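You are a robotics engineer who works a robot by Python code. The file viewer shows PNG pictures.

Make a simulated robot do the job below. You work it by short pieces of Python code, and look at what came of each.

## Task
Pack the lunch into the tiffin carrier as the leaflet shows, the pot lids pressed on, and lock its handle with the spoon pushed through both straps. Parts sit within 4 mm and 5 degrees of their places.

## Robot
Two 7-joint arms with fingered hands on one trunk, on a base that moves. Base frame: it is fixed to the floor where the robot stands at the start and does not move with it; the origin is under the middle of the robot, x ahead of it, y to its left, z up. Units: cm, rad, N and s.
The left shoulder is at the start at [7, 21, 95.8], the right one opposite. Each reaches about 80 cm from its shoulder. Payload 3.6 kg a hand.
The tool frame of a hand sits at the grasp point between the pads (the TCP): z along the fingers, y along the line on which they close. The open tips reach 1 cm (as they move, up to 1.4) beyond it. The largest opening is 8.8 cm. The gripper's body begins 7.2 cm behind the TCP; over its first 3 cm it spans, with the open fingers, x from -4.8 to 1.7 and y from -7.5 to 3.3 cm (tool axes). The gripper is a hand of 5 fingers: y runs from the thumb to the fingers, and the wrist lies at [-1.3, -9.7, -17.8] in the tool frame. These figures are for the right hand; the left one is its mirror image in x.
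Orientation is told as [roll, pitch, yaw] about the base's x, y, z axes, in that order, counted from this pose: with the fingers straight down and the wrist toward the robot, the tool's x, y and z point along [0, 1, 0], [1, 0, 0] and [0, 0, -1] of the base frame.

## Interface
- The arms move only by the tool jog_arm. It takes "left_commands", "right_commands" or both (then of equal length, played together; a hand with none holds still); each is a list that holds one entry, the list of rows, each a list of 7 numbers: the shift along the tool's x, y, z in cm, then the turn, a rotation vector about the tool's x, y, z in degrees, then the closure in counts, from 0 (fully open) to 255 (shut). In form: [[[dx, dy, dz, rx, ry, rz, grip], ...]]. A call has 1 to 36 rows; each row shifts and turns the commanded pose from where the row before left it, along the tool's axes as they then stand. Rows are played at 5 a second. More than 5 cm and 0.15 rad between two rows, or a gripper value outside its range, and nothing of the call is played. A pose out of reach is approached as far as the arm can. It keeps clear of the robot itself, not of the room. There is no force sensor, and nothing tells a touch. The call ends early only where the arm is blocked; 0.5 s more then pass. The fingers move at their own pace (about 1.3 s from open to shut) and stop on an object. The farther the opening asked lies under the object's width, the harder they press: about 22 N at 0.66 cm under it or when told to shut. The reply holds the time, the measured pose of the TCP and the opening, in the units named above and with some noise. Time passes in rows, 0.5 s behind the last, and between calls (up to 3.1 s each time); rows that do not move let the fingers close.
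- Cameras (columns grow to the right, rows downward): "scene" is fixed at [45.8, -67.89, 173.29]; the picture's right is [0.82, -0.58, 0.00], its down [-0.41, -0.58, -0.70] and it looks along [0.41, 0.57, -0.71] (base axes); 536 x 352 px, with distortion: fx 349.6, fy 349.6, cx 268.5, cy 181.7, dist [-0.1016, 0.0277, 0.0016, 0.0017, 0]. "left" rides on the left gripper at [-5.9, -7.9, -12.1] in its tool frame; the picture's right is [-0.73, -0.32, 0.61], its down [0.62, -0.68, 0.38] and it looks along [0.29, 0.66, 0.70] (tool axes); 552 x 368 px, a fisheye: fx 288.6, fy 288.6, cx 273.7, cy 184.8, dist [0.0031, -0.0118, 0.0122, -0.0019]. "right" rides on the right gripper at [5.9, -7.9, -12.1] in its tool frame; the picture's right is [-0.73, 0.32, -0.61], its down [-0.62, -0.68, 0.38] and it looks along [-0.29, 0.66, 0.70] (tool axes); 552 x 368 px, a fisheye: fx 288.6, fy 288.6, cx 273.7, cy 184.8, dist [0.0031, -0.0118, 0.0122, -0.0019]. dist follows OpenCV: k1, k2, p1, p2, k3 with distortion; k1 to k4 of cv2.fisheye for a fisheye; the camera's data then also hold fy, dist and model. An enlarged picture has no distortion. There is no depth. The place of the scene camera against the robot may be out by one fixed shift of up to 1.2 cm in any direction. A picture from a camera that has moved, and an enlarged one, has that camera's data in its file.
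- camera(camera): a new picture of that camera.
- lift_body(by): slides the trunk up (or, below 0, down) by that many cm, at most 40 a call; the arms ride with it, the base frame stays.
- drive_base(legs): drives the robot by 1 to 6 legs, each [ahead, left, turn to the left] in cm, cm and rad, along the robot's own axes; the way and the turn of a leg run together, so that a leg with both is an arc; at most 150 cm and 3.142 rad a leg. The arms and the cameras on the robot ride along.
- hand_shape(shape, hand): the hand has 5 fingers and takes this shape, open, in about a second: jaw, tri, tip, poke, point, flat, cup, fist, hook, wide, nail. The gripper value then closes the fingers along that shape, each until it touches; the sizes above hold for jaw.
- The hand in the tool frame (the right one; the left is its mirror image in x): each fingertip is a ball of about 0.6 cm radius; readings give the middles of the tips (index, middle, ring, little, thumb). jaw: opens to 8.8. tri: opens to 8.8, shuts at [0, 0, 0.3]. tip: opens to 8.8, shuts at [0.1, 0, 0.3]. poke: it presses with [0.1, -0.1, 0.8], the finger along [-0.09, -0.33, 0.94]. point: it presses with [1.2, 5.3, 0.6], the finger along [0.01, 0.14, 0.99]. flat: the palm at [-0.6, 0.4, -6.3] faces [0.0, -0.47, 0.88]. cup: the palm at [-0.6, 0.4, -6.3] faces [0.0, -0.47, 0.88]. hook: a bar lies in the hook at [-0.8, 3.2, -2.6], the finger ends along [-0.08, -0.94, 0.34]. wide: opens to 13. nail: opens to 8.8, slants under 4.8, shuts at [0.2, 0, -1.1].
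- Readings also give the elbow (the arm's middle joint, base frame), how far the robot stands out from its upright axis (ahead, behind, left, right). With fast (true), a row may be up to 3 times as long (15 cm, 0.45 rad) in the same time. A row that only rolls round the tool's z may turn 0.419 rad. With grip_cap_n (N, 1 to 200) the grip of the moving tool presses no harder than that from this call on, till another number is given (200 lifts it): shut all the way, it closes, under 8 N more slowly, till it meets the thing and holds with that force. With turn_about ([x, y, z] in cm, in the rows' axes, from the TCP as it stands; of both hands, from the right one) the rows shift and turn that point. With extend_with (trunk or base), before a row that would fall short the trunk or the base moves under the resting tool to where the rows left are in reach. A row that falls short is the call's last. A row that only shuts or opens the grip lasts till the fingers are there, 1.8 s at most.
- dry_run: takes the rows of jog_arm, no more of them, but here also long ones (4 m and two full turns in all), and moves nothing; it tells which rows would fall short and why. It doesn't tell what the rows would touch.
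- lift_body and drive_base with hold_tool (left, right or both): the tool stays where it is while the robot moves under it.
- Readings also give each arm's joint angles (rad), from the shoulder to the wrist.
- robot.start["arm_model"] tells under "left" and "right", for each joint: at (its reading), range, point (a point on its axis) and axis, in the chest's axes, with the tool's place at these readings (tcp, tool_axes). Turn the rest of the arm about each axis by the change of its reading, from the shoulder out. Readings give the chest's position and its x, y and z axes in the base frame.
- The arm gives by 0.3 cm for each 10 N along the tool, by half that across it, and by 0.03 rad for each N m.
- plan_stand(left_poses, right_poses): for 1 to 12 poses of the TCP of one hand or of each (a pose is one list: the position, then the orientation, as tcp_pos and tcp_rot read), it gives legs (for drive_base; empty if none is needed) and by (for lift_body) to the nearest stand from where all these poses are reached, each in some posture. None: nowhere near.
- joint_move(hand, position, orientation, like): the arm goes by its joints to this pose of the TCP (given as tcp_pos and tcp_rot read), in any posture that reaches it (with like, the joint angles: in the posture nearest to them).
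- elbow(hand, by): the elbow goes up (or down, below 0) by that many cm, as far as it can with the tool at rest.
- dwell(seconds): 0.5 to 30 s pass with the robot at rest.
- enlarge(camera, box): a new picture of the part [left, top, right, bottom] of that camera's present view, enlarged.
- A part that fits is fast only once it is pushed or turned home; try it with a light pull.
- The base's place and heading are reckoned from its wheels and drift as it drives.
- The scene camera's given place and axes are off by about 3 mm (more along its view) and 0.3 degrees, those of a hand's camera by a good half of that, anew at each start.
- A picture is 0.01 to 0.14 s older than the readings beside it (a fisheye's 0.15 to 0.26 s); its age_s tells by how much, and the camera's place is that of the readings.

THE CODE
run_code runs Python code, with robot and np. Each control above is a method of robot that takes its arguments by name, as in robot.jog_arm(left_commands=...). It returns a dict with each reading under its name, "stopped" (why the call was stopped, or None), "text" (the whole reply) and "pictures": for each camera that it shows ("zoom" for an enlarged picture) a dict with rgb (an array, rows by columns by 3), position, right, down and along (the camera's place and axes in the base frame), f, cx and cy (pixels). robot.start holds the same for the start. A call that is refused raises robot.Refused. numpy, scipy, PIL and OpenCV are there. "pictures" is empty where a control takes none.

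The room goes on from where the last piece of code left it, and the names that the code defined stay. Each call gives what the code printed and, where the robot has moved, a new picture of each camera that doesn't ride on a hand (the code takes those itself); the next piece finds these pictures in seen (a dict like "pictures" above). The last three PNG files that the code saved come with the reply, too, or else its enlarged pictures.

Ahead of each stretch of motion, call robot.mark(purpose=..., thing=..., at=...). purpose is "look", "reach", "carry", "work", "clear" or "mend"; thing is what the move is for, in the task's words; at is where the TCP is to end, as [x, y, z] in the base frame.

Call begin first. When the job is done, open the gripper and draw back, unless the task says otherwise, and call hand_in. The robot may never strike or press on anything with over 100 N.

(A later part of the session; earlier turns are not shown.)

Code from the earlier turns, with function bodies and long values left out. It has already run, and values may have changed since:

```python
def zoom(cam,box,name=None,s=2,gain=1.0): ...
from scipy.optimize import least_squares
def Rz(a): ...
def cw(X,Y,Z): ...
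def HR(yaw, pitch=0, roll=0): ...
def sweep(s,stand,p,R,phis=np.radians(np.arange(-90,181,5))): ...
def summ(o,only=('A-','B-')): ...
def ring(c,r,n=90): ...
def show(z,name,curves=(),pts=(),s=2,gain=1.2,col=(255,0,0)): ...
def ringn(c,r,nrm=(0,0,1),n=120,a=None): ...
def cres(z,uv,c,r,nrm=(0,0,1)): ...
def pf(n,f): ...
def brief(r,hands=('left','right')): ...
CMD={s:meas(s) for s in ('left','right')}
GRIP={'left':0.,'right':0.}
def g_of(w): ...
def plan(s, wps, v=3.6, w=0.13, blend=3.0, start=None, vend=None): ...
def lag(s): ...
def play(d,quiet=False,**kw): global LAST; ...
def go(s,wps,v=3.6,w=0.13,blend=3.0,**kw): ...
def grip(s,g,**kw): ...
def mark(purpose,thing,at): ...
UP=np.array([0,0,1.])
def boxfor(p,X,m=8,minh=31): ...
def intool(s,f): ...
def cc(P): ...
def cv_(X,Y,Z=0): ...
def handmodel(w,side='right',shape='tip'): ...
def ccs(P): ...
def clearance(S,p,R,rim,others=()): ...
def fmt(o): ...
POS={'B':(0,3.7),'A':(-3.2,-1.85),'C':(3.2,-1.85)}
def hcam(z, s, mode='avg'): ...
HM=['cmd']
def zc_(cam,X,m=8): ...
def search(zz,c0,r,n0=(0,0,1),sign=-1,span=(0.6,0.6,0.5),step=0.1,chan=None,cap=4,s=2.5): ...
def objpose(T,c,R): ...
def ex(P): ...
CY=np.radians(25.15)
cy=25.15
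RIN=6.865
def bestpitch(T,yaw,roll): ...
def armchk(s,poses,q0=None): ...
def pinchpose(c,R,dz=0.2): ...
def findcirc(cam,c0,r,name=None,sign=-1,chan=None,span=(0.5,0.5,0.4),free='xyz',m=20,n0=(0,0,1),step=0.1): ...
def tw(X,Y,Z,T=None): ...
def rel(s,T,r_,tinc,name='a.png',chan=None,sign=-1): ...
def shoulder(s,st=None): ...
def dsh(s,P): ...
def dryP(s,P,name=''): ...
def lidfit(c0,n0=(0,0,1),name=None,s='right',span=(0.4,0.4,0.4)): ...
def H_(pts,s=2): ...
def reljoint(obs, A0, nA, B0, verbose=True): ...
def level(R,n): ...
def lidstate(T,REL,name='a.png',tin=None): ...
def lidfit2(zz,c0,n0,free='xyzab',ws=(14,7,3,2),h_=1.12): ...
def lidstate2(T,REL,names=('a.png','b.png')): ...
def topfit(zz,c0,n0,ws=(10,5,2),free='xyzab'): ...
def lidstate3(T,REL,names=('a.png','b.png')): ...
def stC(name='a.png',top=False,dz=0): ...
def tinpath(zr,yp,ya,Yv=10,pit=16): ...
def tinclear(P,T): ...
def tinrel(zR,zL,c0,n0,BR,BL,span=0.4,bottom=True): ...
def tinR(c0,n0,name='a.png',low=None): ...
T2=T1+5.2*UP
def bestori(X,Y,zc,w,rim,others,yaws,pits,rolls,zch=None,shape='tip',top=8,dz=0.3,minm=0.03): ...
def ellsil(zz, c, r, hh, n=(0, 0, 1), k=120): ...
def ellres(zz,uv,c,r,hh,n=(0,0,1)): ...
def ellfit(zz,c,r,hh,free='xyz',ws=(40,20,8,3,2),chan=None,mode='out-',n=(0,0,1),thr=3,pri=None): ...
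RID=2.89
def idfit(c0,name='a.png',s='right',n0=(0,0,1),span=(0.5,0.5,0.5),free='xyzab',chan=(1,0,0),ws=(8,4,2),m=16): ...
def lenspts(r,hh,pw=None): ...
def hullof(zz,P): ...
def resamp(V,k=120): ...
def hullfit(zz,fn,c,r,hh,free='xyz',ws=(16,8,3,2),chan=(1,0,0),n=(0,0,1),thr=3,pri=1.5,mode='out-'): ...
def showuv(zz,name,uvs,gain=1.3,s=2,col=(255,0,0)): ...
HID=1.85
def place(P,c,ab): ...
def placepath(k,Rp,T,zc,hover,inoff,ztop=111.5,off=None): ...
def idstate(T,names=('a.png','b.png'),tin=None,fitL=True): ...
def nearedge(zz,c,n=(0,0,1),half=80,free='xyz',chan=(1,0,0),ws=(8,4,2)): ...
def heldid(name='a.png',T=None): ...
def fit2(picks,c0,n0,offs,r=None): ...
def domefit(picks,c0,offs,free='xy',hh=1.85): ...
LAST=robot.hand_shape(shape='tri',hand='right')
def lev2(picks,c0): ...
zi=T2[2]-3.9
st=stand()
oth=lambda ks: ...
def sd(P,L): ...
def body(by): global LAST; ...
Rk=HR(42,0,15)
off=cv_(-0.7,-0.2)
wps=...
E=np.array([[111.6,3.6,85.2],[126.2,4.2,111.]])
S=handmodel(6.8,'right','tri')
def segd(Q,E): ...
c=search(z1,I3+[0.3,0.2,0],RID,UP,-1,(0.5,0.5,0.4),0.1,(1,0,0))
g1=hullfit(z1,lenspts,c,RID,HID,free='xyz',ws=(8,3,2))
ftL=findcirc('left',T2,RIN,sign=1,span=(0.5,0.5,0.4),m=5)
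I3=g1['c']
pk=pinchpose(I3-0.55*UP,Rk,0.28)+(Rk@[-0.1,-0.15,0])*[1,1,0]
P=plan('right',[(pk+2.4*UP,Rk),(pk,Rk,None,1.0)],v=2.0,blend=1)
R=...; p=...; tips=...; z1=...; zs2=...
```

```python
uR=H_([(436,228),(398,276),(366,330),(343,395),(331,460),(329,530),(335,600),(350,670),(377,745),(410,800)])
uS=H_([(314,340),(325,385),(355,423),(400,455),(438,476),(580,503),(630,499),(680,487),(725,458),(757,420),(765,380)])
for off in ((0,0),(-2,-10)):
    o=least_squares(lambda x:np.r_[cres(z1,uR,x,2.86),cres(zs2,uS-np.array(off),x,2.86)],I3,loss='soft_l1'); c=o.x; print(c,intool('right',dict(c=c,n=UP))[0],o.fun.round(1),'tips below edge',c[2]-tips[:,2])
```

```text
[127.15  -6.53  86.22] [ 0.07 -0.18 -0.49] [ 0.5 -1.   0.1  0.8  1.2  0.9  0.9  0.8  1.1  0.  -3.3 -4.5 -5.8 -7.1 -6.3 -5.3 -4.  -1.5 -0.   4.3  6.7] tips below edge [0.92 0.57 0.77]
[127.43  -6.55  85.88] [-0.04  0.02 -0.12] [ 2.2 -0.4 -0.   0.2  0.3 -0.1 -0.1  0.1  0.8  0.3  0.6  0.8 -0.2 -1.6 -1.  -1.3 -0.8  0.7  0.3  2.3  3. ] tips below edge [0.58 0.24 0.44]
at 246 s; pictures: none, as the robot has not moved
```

```python
p,R=CMD['right']; pk=p+0.08*UP
play({'right':[(pk,R,GRIP['right']),(pk,R,g_of(4.9))]},grip_cap_n=4)
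print(LAST['right_fingertips'])
boxR=boxfor(hcam(robot.camera(camera='right')['pictures']['right'],'right',HM[0]),ring(pk,3.6),16)
r0=zoom('right',boxR,'a.png',gain=1.5)
mark('carry','third idli',tw(*POS['B'],zi))
go('right',[(pk+2.2*UP,R)],v=0.9)
print(LAST['right_fingertips'])
r1=zoom('right',boxR,'b.png',gain=1.5)
p,R=CMD['right']; tips=np.array(LAST['right_fingertips'])[[0,1,4]]@R.T+p
z,zs2=zc_('scene',ring(p,5),3); show(zs2,'c.png',[],pts=tips,gain=1.9)
```

```text
t 247.3 stopped None chest [48.35, 15.76, 108.83]
  right [127.41, -6.1, 86.1] [-15.3, -0.5, 41.8] w 5.32 q [1.56, 0.58, -1.84, 0.57, 2.02, -0.74, -0.76] elb [88.84, -12.13, 107.63]
  lag [-0.    0.45  0.26] [ 0.12 -0.58 -0.23]
[[0.7, 3.67, 0.38], [-0.78, 3.01, 0.35], [-2.07, -0.64, -5.13], [-3.01, -0.68, -5.56], [0.05, -3.2, 0.33]]
t 248.6 stopped None chest [48.51, 15.8, 108.8]
  right [127.14, -6.36, 88.12] [-15.3, 0.0, 42.0] w 4.91 q [1.61, 0.61, -1.86, 0.63, 1.98, -0.76, -0.71] elb [88.46, -13.22, 108.93]
  lag [-0.27  0.19  0.08] [-0.22 -0.2  -0.  ]
[[0.8, 2.94, 0.3], [-0.78, 3.01, 0.35], [-2.15, -0.63, -5.03], [-3.13, -0.66, -5.44], [0.04, -3.09, 0.32]]
at 249 s; pictures: scene, a.png, b.png, c.png
```

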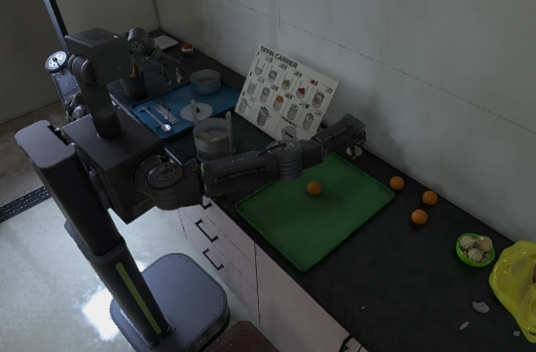

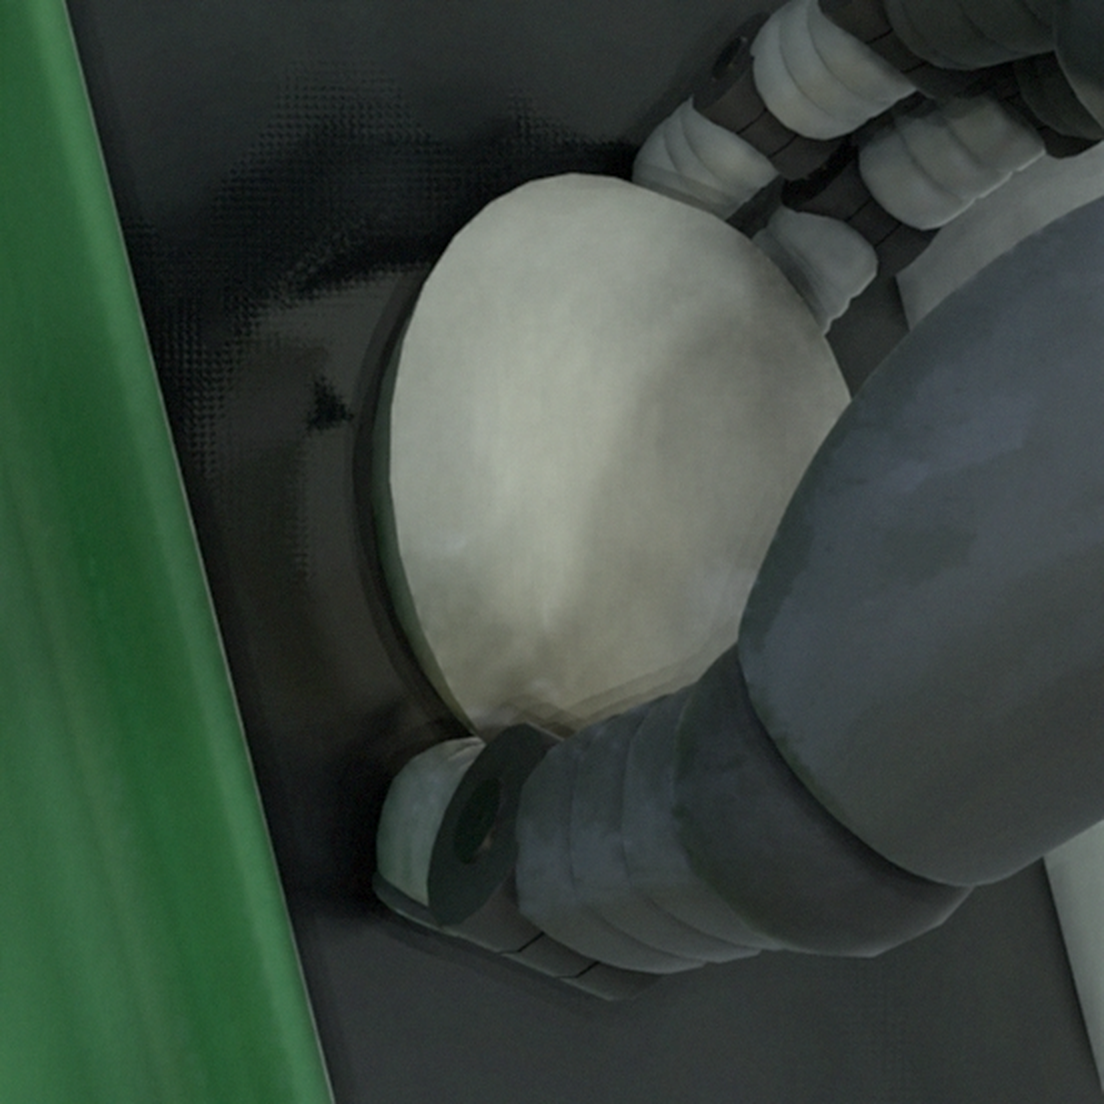

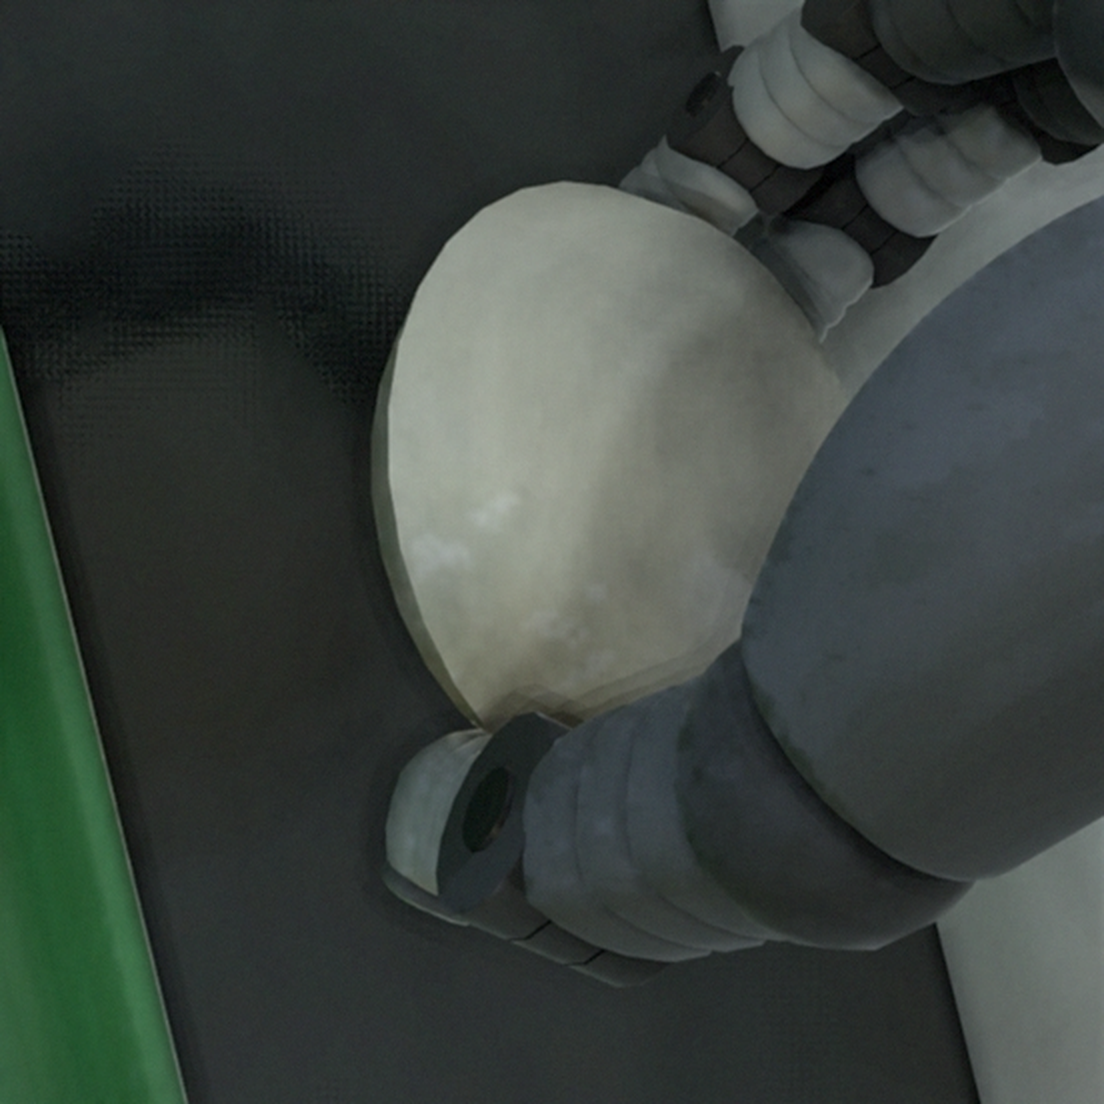

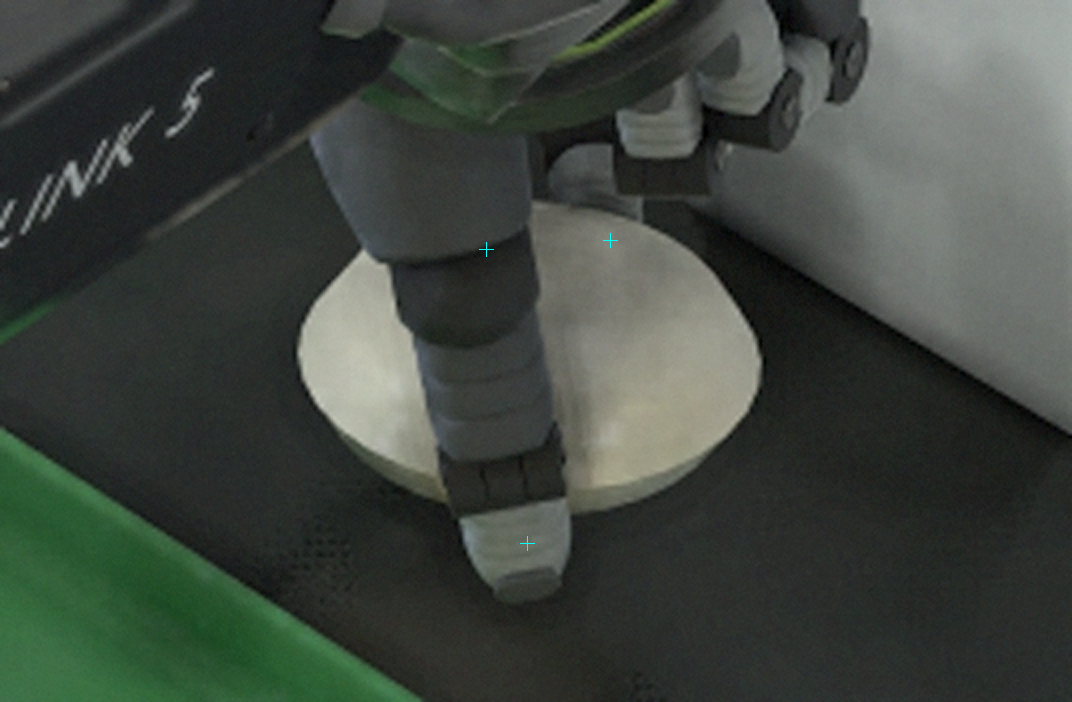

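```python
IDL=(np.array([-0.1,0.4,-0.05]),np.array([0,0,-1.]))
Rp=HR(cy+82,0,40); tgt=tw(*POS['B'],zi+0.4,T2); inw=cv_(0,-1)
hov=objpose(IDL,tgt+2.2*UP+0.7*inw,Rp)
wps=[(np.array([119,-7,97.]),HR(45,0,12)),(np.array([104,6,109.]),HR(68,0,12)),(np.r_[hov[:2],111]+cv_(3,0),HR(cy+72,0,20)),(np.r_[hov[:2],103]+cv_(-0.6,-0.5),HR(cy+80,0,33)),(hov+2.5*UP+cv_(-0.3,-0.2),Rp),(hov,Rp,None,1.5)]
P=plan('right',wps,v=3.0,w=0.11,blend=[6,8,4,3,1.5]); print(len(P))
for q in P[-17:]: print(cc(q[0]), fmt(clearance(handmodel(5.0,'right','tri'),q[0],q[1],T2[2])))
print('stand edge',min((segd(q[0]+S[:,:3]@q[1].T,E)-S[:,3]).min() for q in P))
print(fmt(clearance(handmodel(6.2,'right','tri'),objpose(IDL,tgt+0.35*inw,Rp),Rp,T2[2],oth('AC'))))
dryP('right',P)
```

```text
27
[ 29.48   8.51 106.16] strap 20.30(3) wall 23.53(0)
[ 26.97   7.62 107.38] strap 17.77(0) wall 21.55(0)
[ 24.33   6.83 108.36] strap 15.21(0) wall 19.62(0)
[ 21.58   6.15 109.09] strap 12.67(0) wall 17.79(0)
[ 18.76   5.58 109.58] strap 10.17(0) wall 16.11(0)
[ 15.88   5.1  109.86] strap 7.80(0) wall 14.67(0)
[ 13.01   4.64 110.12] strap 5.95(0) wall 13.70(0)
[ 10.13   4.18 110.38] strap 5.18(0) wall 13.29(0)
[  7.25   3.72 110.64] strap 4.77(2) wall 13.44(0)
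[  4.42   3.27 110.27] strap 3.75(2) wall 13.23(2)
[  2.23   2.94 108.42] strap 2.66(2) wall 11.43(2)
[  0.95   2.76 105.8 ] strap 2.52(2) wall 9.04(0)
[  0.03   2.66 103.03] strap 2.57(2) wall 6.26(0)
[ -0.16   2.73 100.12] strap 2.48(0) wall 3.63(0)
[ 0.    2.88 97.39] strap 1.47(4) wall 1.81(0)
[ 0.18  3.01 95.67] strap 0.90(4) wall 1.26(0)
[ 0.29  3.08 94.78] strap 0.76(4) wall 1.26(0)
stand edge 4.084750733336764
strap 0.47(4) wall 0.57(0) other 0.59(2)
dry  every row is in reach
at 249 s; pictures: scene
```

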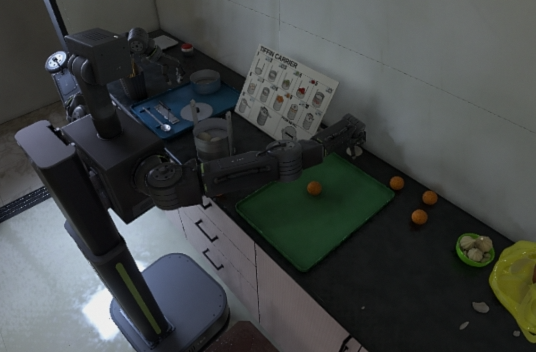

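```python
Rp=HR(cy+79,0,41); hov=objpose(IDL,tgt+2.2*UP+0.7*inw,Rp)
wps=[(np.array([119,-7,97.]),HR(45,0,12)),(np.array([104,6,109.]),HR(68,0,12)),(np.r_[hov[:2],111]+cv_(3,0),HR(cy+70,0,20)),(np.r_[hov[:2],103]+cv_(-0.6,-0.5),HR(cy+77,0,33)),(hov+2.5*UP+cv_(-0.3,-0.2),Rp),(hov,Rp,None,1.5)]
P=plan('right',wps,v=3.0,w=0.11,blend=[6,8,4,3,1.5])
for q in P[-5:]: print(cc(q[0]), fmt(clearance(handmodel(5.0,'right','tri'),q[0],q[1],T2[2])))
print(fmt(clearance(handmodel(6.2,'right','tri'),objpose(IDL,tgt+0.35*inw,Rp),Rp,T2[2],oth('AC'))))
if dryP('right',P):
    mark('carry','third idli',objpose(IDL,tgt,Rp))
    play({'right':P})
    c0,n0,c1,ft,ftL,zR,zL=idstate(IDL)
```

```text
[  0.02   2.64 103.03] strap 2.61(0) wall 6.22(0)
[ -0.16   2.71 100.12] strap 2.41(0) wall 3.57(0)
[-0.    2.86 97.39] strap 2.00(4) wall 1.76(0)
[ 0.18  2.99 95.67] strap 1.52(4) wall 1.19(0)
[ 0.29  3.06 94.78] strap 1.36(4) wall 1.18(0)
strap 1.09(4) wall 0.47(0) other 0.39(2)
dry  every row is in reach
t 255.5 stopped None chest [48.32, 15.97, 108.82]
  right [89.93, 27.41, 94.83] [-41.0, 0.3, 104.2] w 4.91 q [1.98, 0.55, -1.96, 2.32, 0.74, -0.74, 0.4] elb [87.11, -11.57, 118.66]
  lag [-0.17  0.2   0.05] [-0.33 -0.11  0.01]
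right c [87.6, 26.266, 96.215] r 6.865 n [0.0, 0.0] 76 0.29
left c [87.298, 26.037, 96.114] r 6.865 n [0.0, 0.0] 50 0.23
by pose [-0.17  2.78 -1.33]
at 256 s; pictures: scene, a.png, b.png
```

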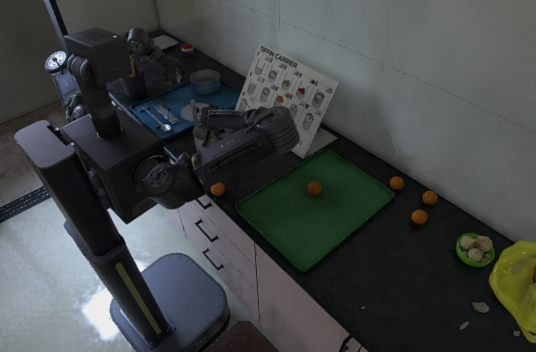

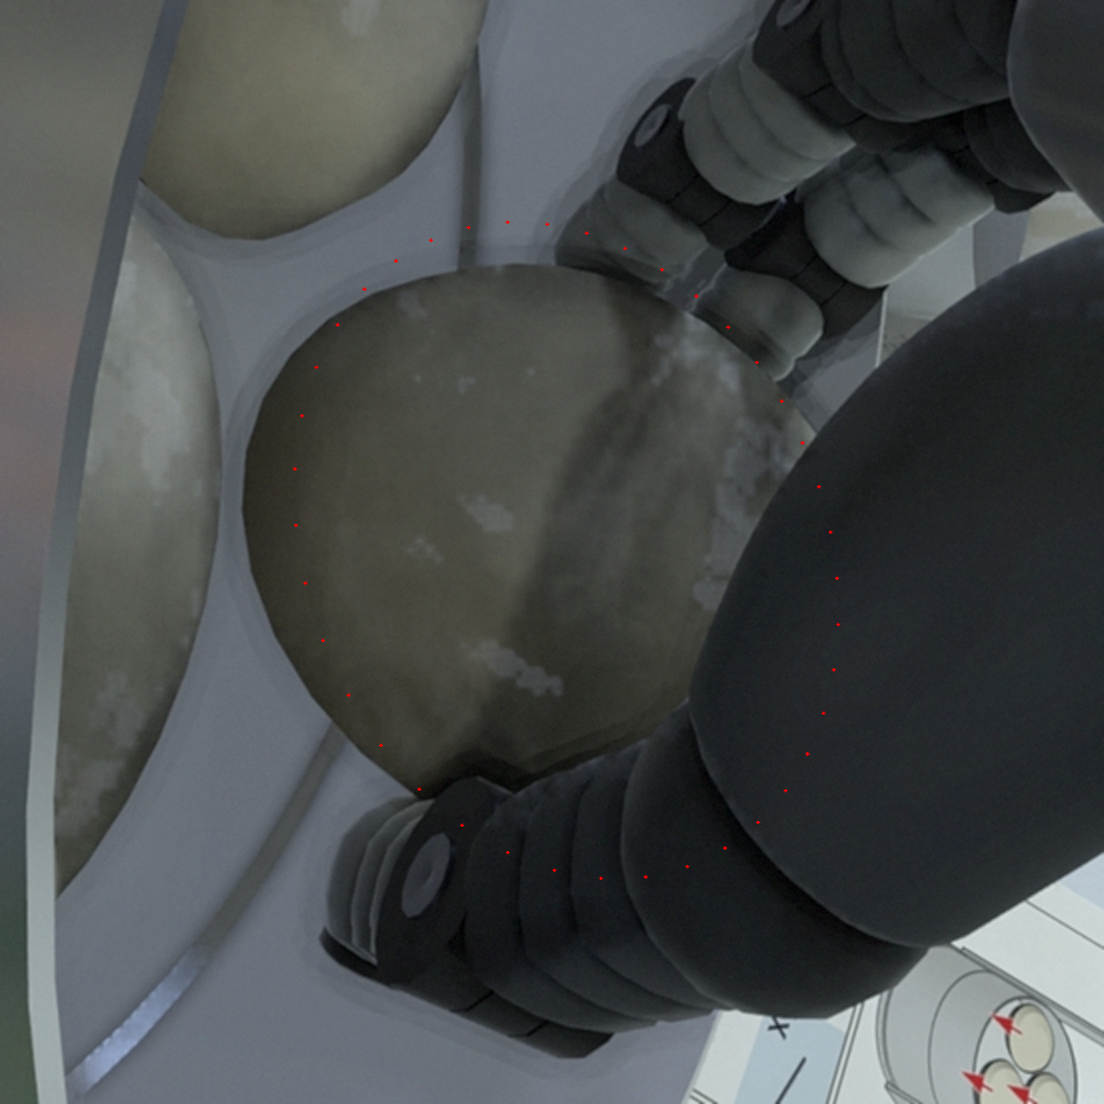

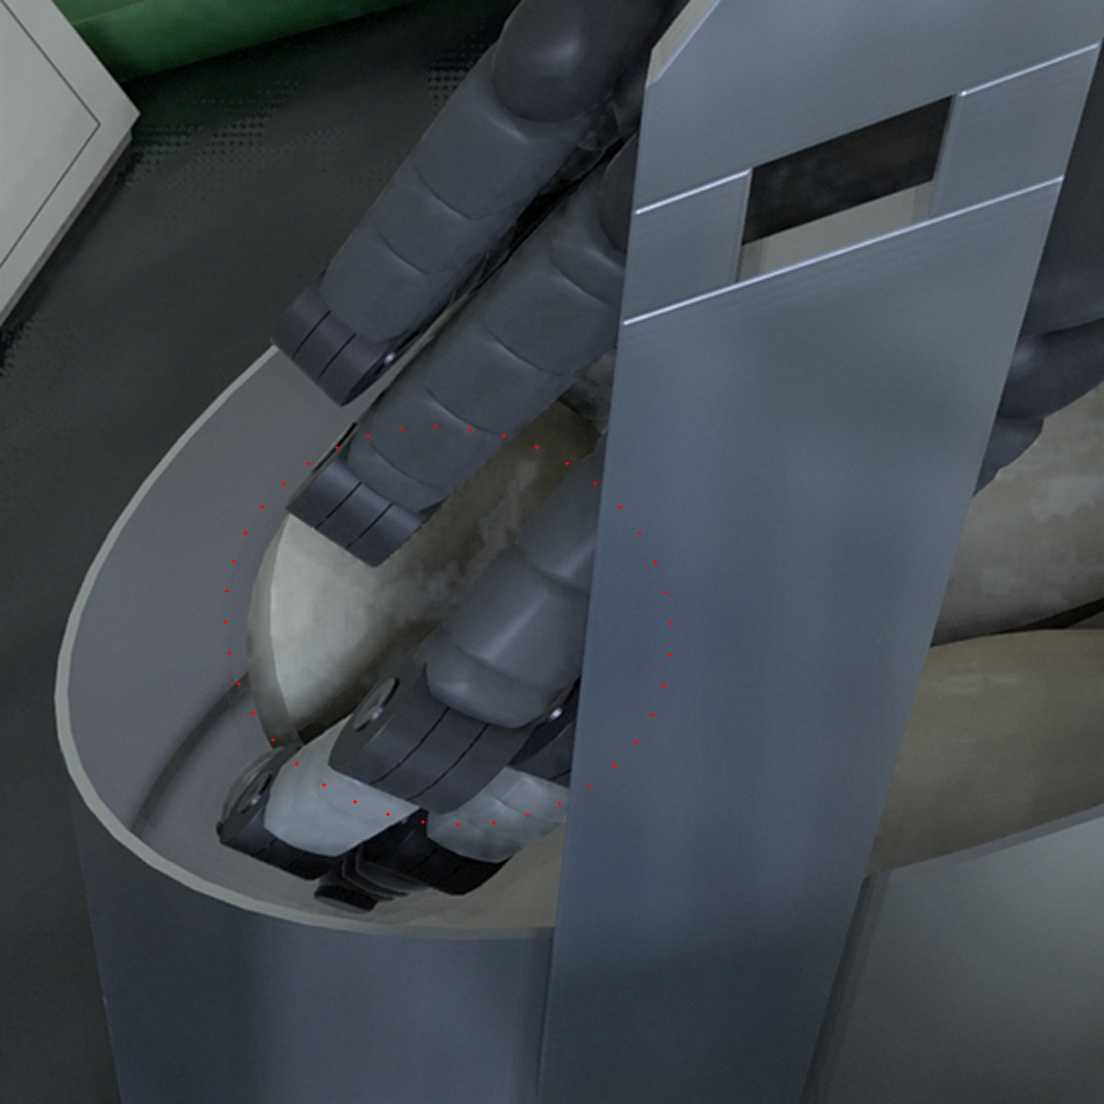

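```python
uR=H_([(500,265),(430,272),(365,295),(300,345),(262,405),(245,470),(246,540),(265,615),(300,680),(345,735),(415,795)])
uL=H_([(290,515),(277,555),(271,600),(274,660),(286,710),(300,742)])
offL=ftL['c']-ft['c']
g=fit2([(zR,uR),(zL,uL)],c0,n0,[0,offL],r=2.87); pf('idli',g); IDL=intool('right',g); print(IDL,'tilt',np.degrees(np.arccos(g['n'][2])),(g['n']@Rz(CY))[[1,0,2]]*[-1,1,1],'rel',cc(g['c'])-cc(ft['c']))
p,R=CMD['right']; tips=np.array(LAST['right_fingertips'])[[0,1,4]]@R.T+p; print(ccs(tips)-cc(ft['c']))
show(zR,'a.png',[ringn(g['c'],2.87,g['n'])[::2]],pts=tips,gain=1.5); show(zL,'b.png',[ringn(g['c']+offL,2.87,g['n'])[::2]],pts=tips+offL,gain=1.5)
```

```text
idli c [90.026, 27.474, 94.74] r 2.870 n [-0.837, -0.114] 20 0.61
(array([0.03, 0.28, 0.02]), array([ 0.28,  0.09, -0.95])) tilt 57.6074284194344 [-0.25 -0.81  0.54] rel [-0.06  2.71 -1.47]
[[-2.94  2.86 -2.22]
 [-2.49  4.1  -1.11]
 [ 3.28  2.25 -1.71]]
at 256 s; pictures: a.png, b.png
```

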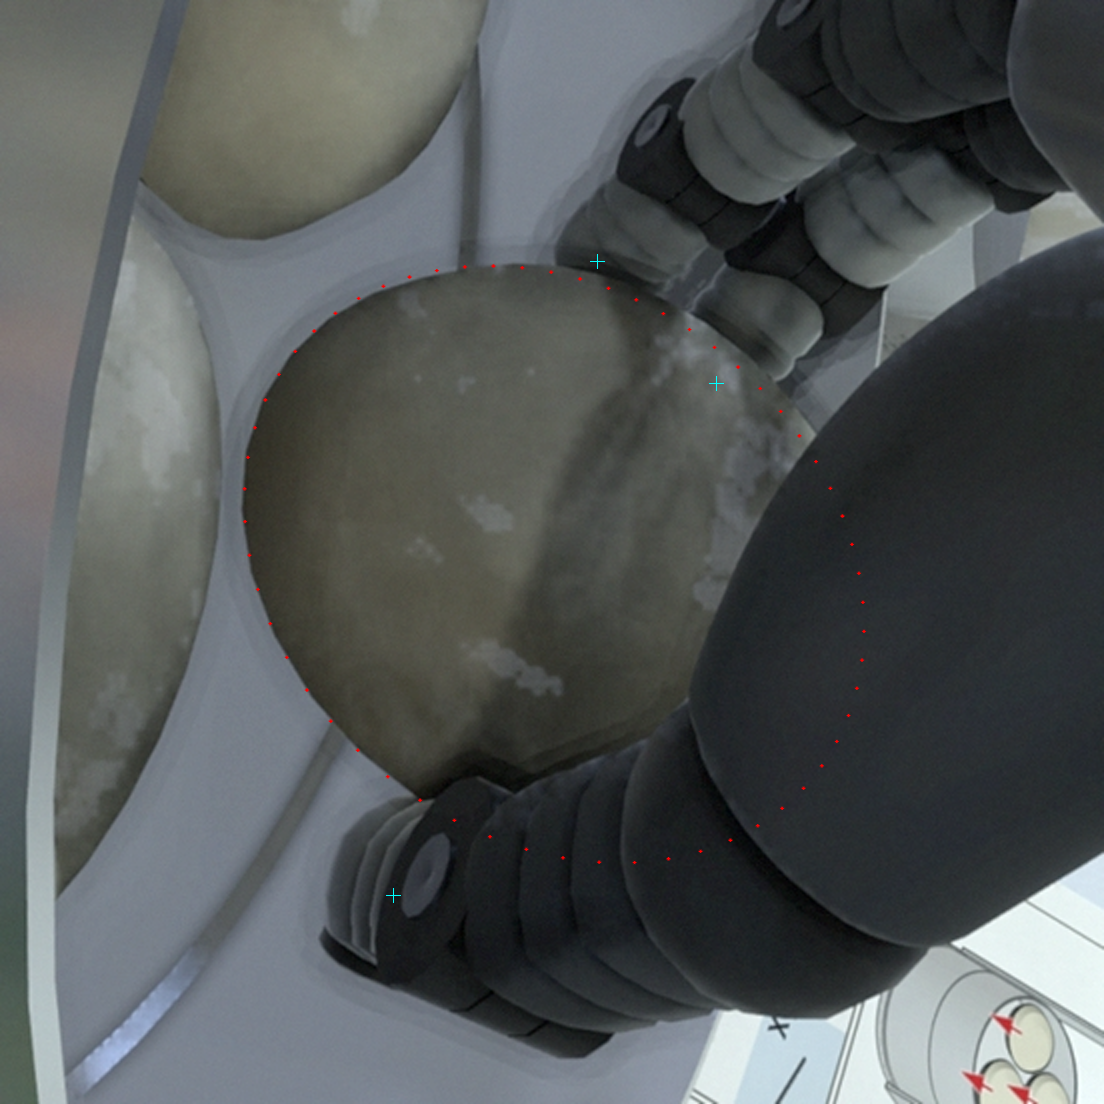

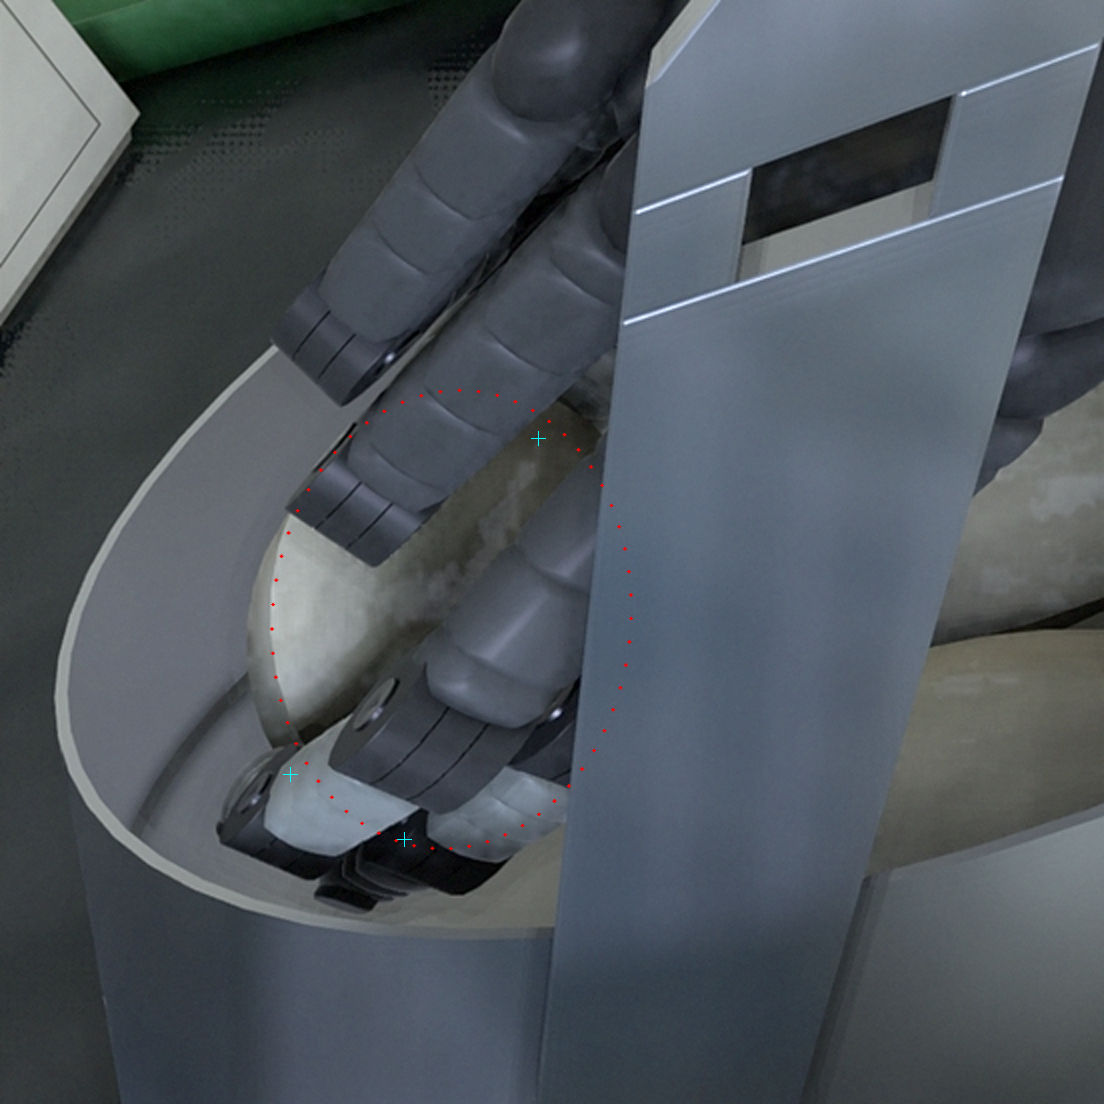

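```python
p,R=CMD['right']
W=[(p+cv_(-0.15,-0.25,-0.9),R),(p+cv_(-0.15,0.2,-1.45),R),(p+cv_(-0.1,0.62,-1.98),R)]
print(fmt(clearance(handmodel(6.2,'right','tri'),W[-1][0]+(T2-ft['c']),R,T2[2],oth('AC'))))
mark('carry','third idli',W[-1][0])
go('right',W,v=0.5,blend=0.3)
c0,n0,c1,ft,ftL,zR,zL=idstate(IDL)
cp=ft['c']+cv_(*POS['B'],-3.92); show(zR,'a.png',[ring(cp,2.87)[::2]],gain=1.6); show(zL,'b.png',[ring(cp+ftL['c']-ft['c'],2.87)[::2]],gain=1.6)
```

```text
strap 1.19(4) wall 0.28(0) other 0.52(2)
t 257.0 stopped None chest [48.33, 15.98, 108.82]
  right [90.64, 27.75, 92.92] [-41.0, 0.3, 104.1] w 4.89 q [1.91, 0.54, -1.97, 2.29, 0.67, -0.74, 0.41] elb [87.86, -11.25, 117.12]
  lag [0.02 0.19 0.12] [-0.34 -0.05 -0.04]
right c [87.424, 26.348, 95.972] r 6.865 n [0.0, 0.0] 63 0.23
left c [87.283, 26.041, 96.126] r 6.865 n [0.0, 0.0] 57 0.17
by pose [-0.01  3.45 -3.21]
at 257 s; pictures: scene, a.png, b.png
```

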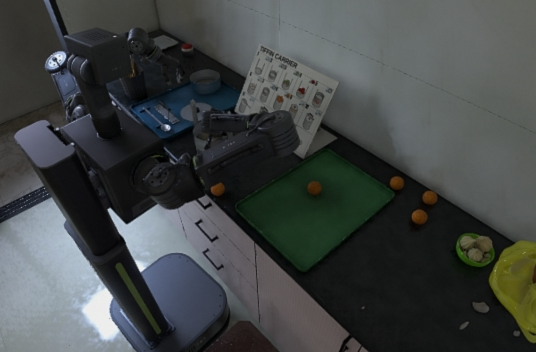

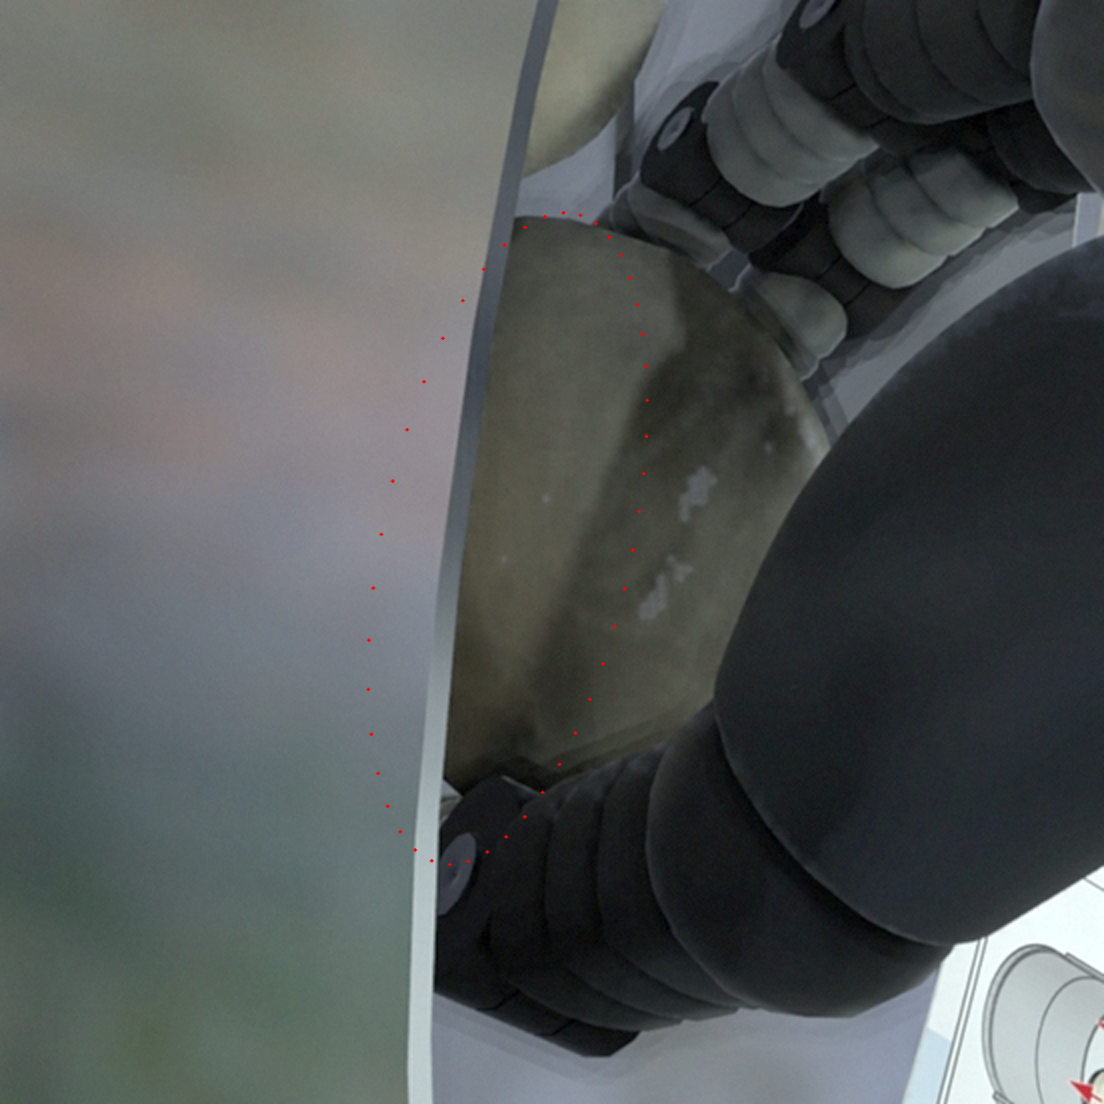

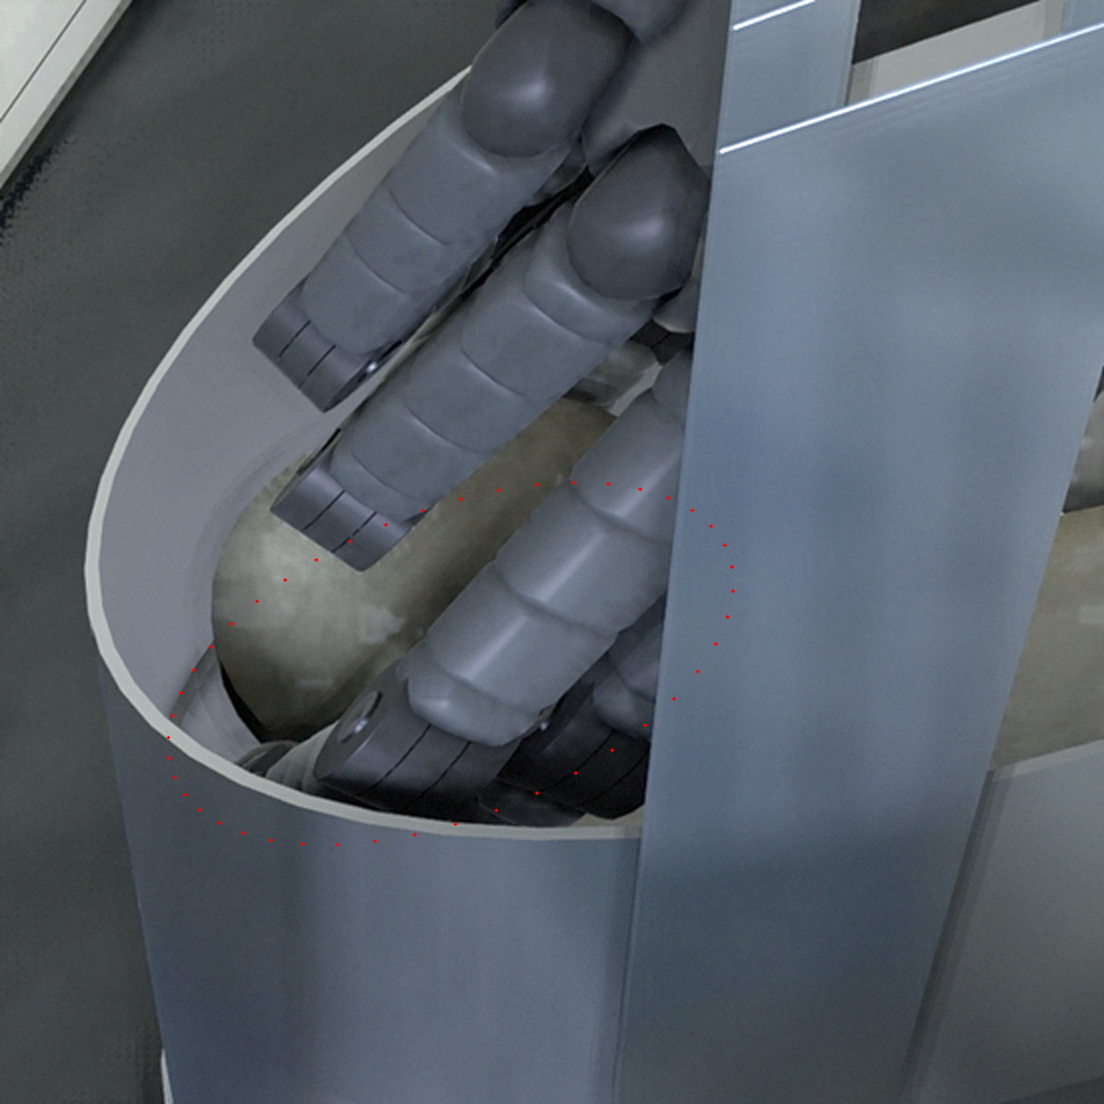

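```python
p,R=CMD['right']; p=p+cv_(-0.08,-0.08,-0.22)
play({'right':[(p,R,GRIP['right']),(p,R,GRIP['right'])]},quiet=True)
mark('clear','third idli',np.r_[p[:2],111])
grip('right',g_of(6.2))
c0,n0,c1,ft,ftL,zR,zL=idstate(IDL)
cp=ft['c']+cv_(*POS['B'],-3.92); show(zR,'a.png',[ring(cp,2.87)[::2]],gain=1.6); show(zL,'b.png',[ring(cp+ftL['c']-ft['c'],2.87)[::2]],gain=1.6)
```

```text
t 259.5 stopped None chest [48.35, 15.91, 108.75]
  right [90.41, 27.59, 92.72] [-41.1, 0.2, 104.2] w 6.24 q [1.9, 0.54, -1.97, 2.3, 0.66, -0.74, 0.42] elb [87.85, -11.3, 116.92]
  lag [-0.1  -0.01  0.14] [-0.2  -0.13  0.01]
right c [87.504, 26.472, 96.135] r 6.865 n [0.0, 0.0] 60 0.29
left c [87.356, 26.156, 96.109] r 6.865 n [0.0, 0.0] 58 0.11
by pose [-0.02  3.25 -3.59]
at 260 s; pictures: scene, a.png, b.png
```

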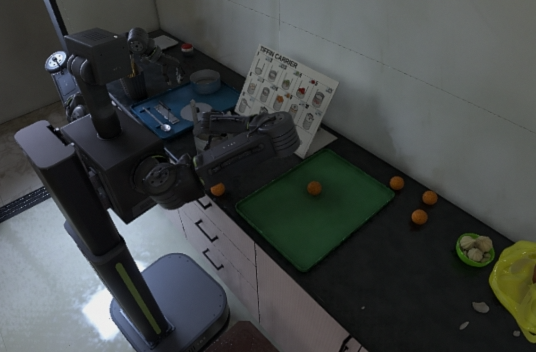

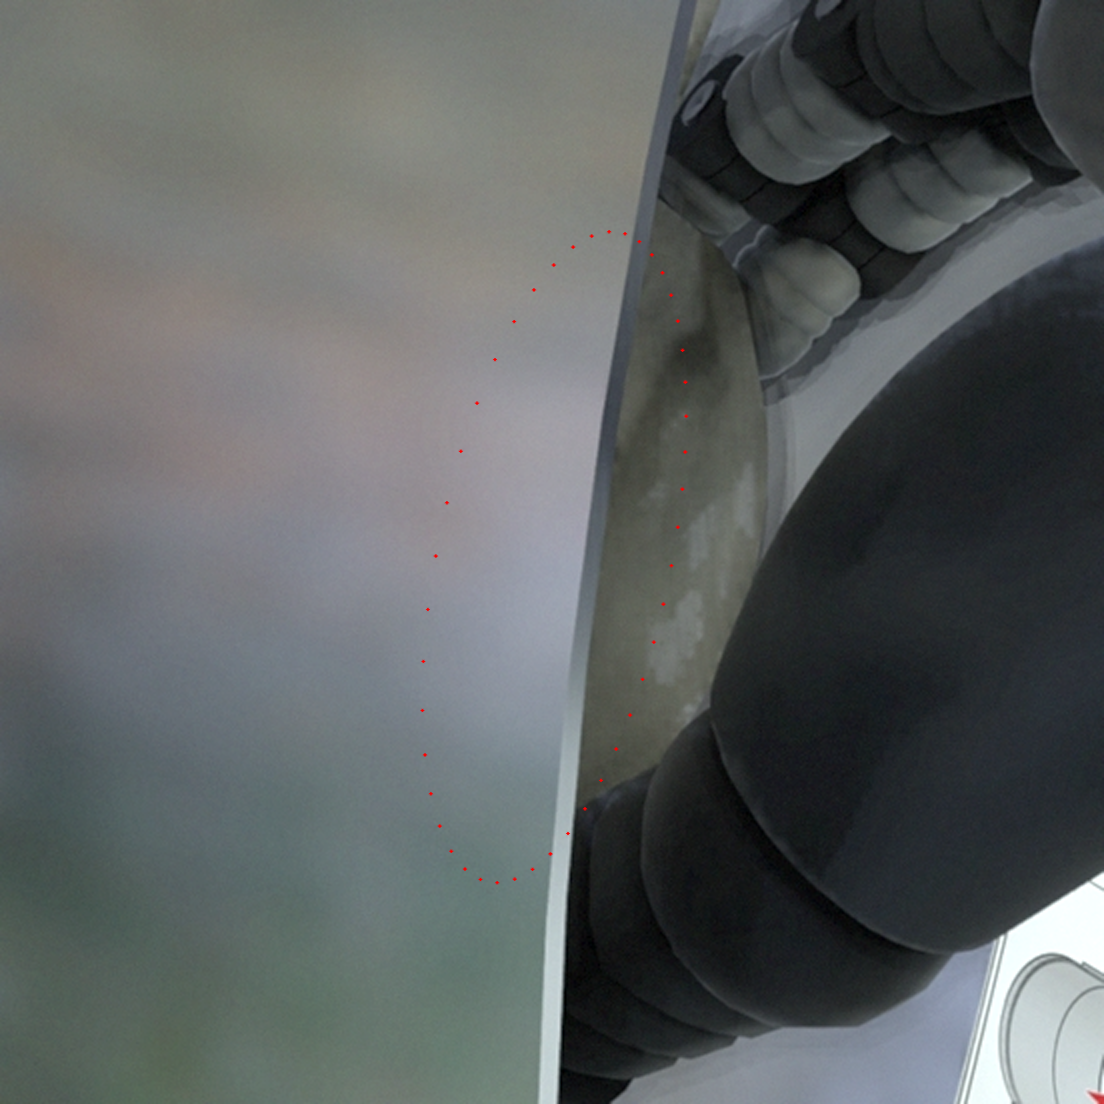

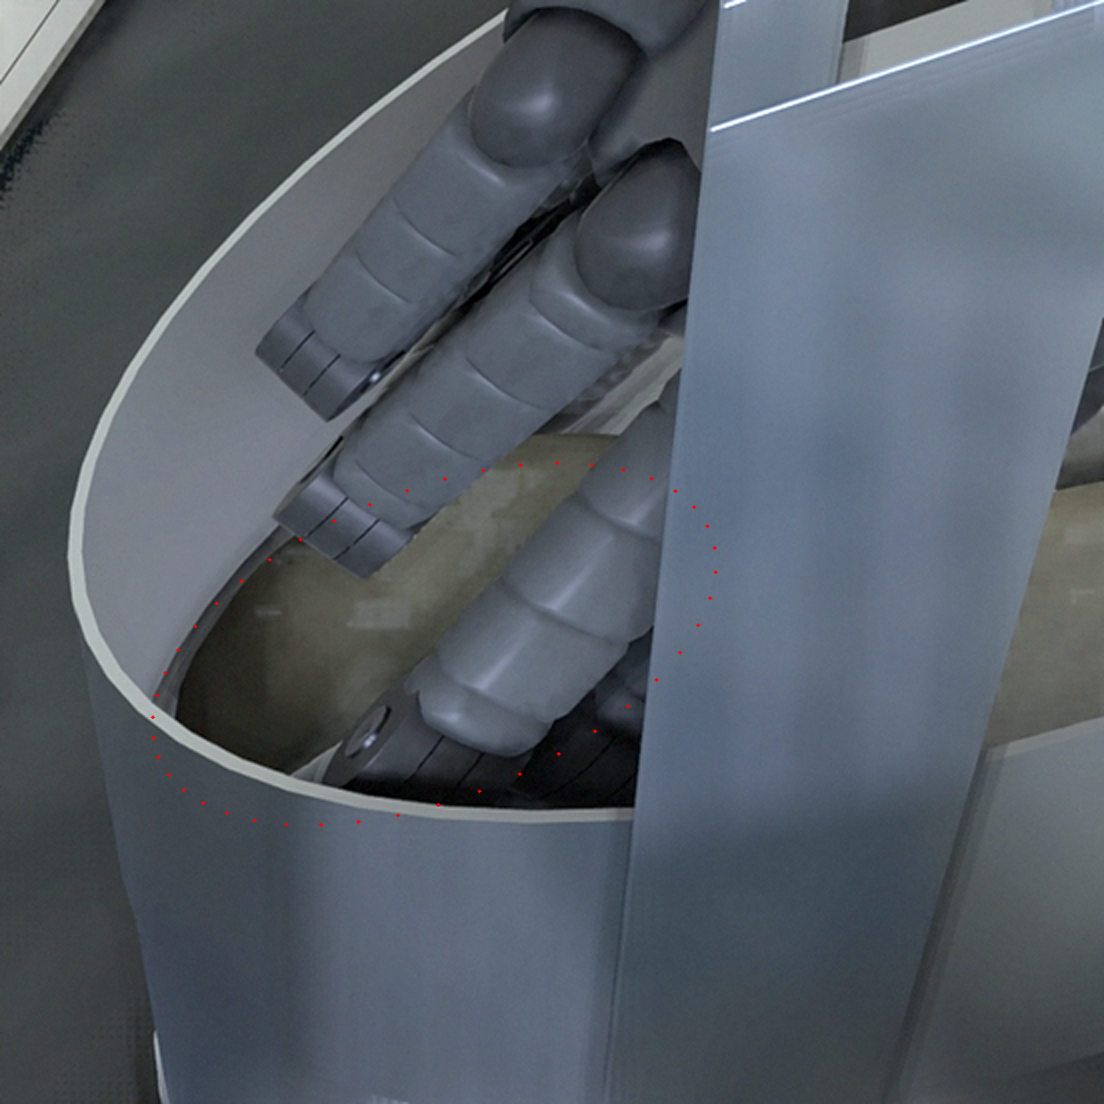

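```python
p,R=CMD['right']
OBS=(cw(21,3,110),HR(68,0,0))
wps=[(p+3*UP+cv_(0,-0.15),R,None,1.6),(np.r_[p[:2],109.8]+cv_(-0.4,-0.6),HR(cy+76,0,32)),(cw(11,4,111.5),HR(cy+58,0,16)),OBS]
P=plan('right',wps,blend=[2,4,6])
for q in P[:11]: print(cc(q[0]), fmt(clearance(handmodel(6.2,'right','tri'),q[0],q[1],T2[2])))
if dryP('right',P):
    mark('clear','third idli',OBS[0])
    play({'right':P})
    ft=findcirc('right',T2,RIN,sign=1,span=(0.6,0.6,0.5),m=5); TR2=ft['c']; show(ft['z'],'a.png',[ring(TR2+cv_(*POS[k],-3.92),2.87)[::2] for k in 'ABC'],gain=1.5)
    ftL=findcirc('left',T2,RIN,sign=1,span=(0.5,0.5,0.4),m=5); show(ftL['z'],'b.png',[ring(ftL['c']+cv_(*POS[k],-3.92),2.87)[::2] for k in 'ABC'],gain=1.5)
```

```text
[ 0.11  3.55 93.6 ] strap 1.07(4) wall 0.26(0)
[ 0.1   3.47 95.3 ] strap 1.12(4) wall 0.32(0)
[ 0.04  3.38 98.05] strap 1.82(4) wall 1.48(0)
[ -0.06   3.27 101.39] strap 2.37(0) wall 4.31(0)
[ -0.15   3.16 104.74] strap 2.34(0) wall 7.55(0)
[  0.17   3.1  108.04] strap 3.56(2) wall 10.86(0)
[  2.6    3.26 110.15] strap 3.73(2) wall 13.09(2)
[  5.83   3.54 110.72] strap 4.37(2) wall 13.60(0)
[  9.08   3.74 111.07] strap 5.88(0) wall 13.88(0)
[ 12.3    3.75 111.11] strap 6.03(0) wall 14.35(0)
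[ 15.49   3.55 110.82] strap 7.25(0) wall 15.08(0)
dry  every row is in reach
t 262.8 stopped None chest [48.36, 15.9, 108.76]
  right [98.98, 8.46, 110.18] [0.2, 0.0, 68.1] w 6.31 q [2.31, 0.96, -1.91, 1.79, 2.15, -1.12, -0.2] elb [79.12, -23.63, 121.45]
  lag [0.13 0.03 0.18] [0.06 0.16 0.07]
right c [87.414, 26.391, 95.775] r 6.865 n [0.0, 0.0] 108 0.30
left c [87.42, 26.158, 96.056] r 6.865 n [0.0, 0.0] 89 0.12
at 263 s; pictures: scene, a.png, b.png
```

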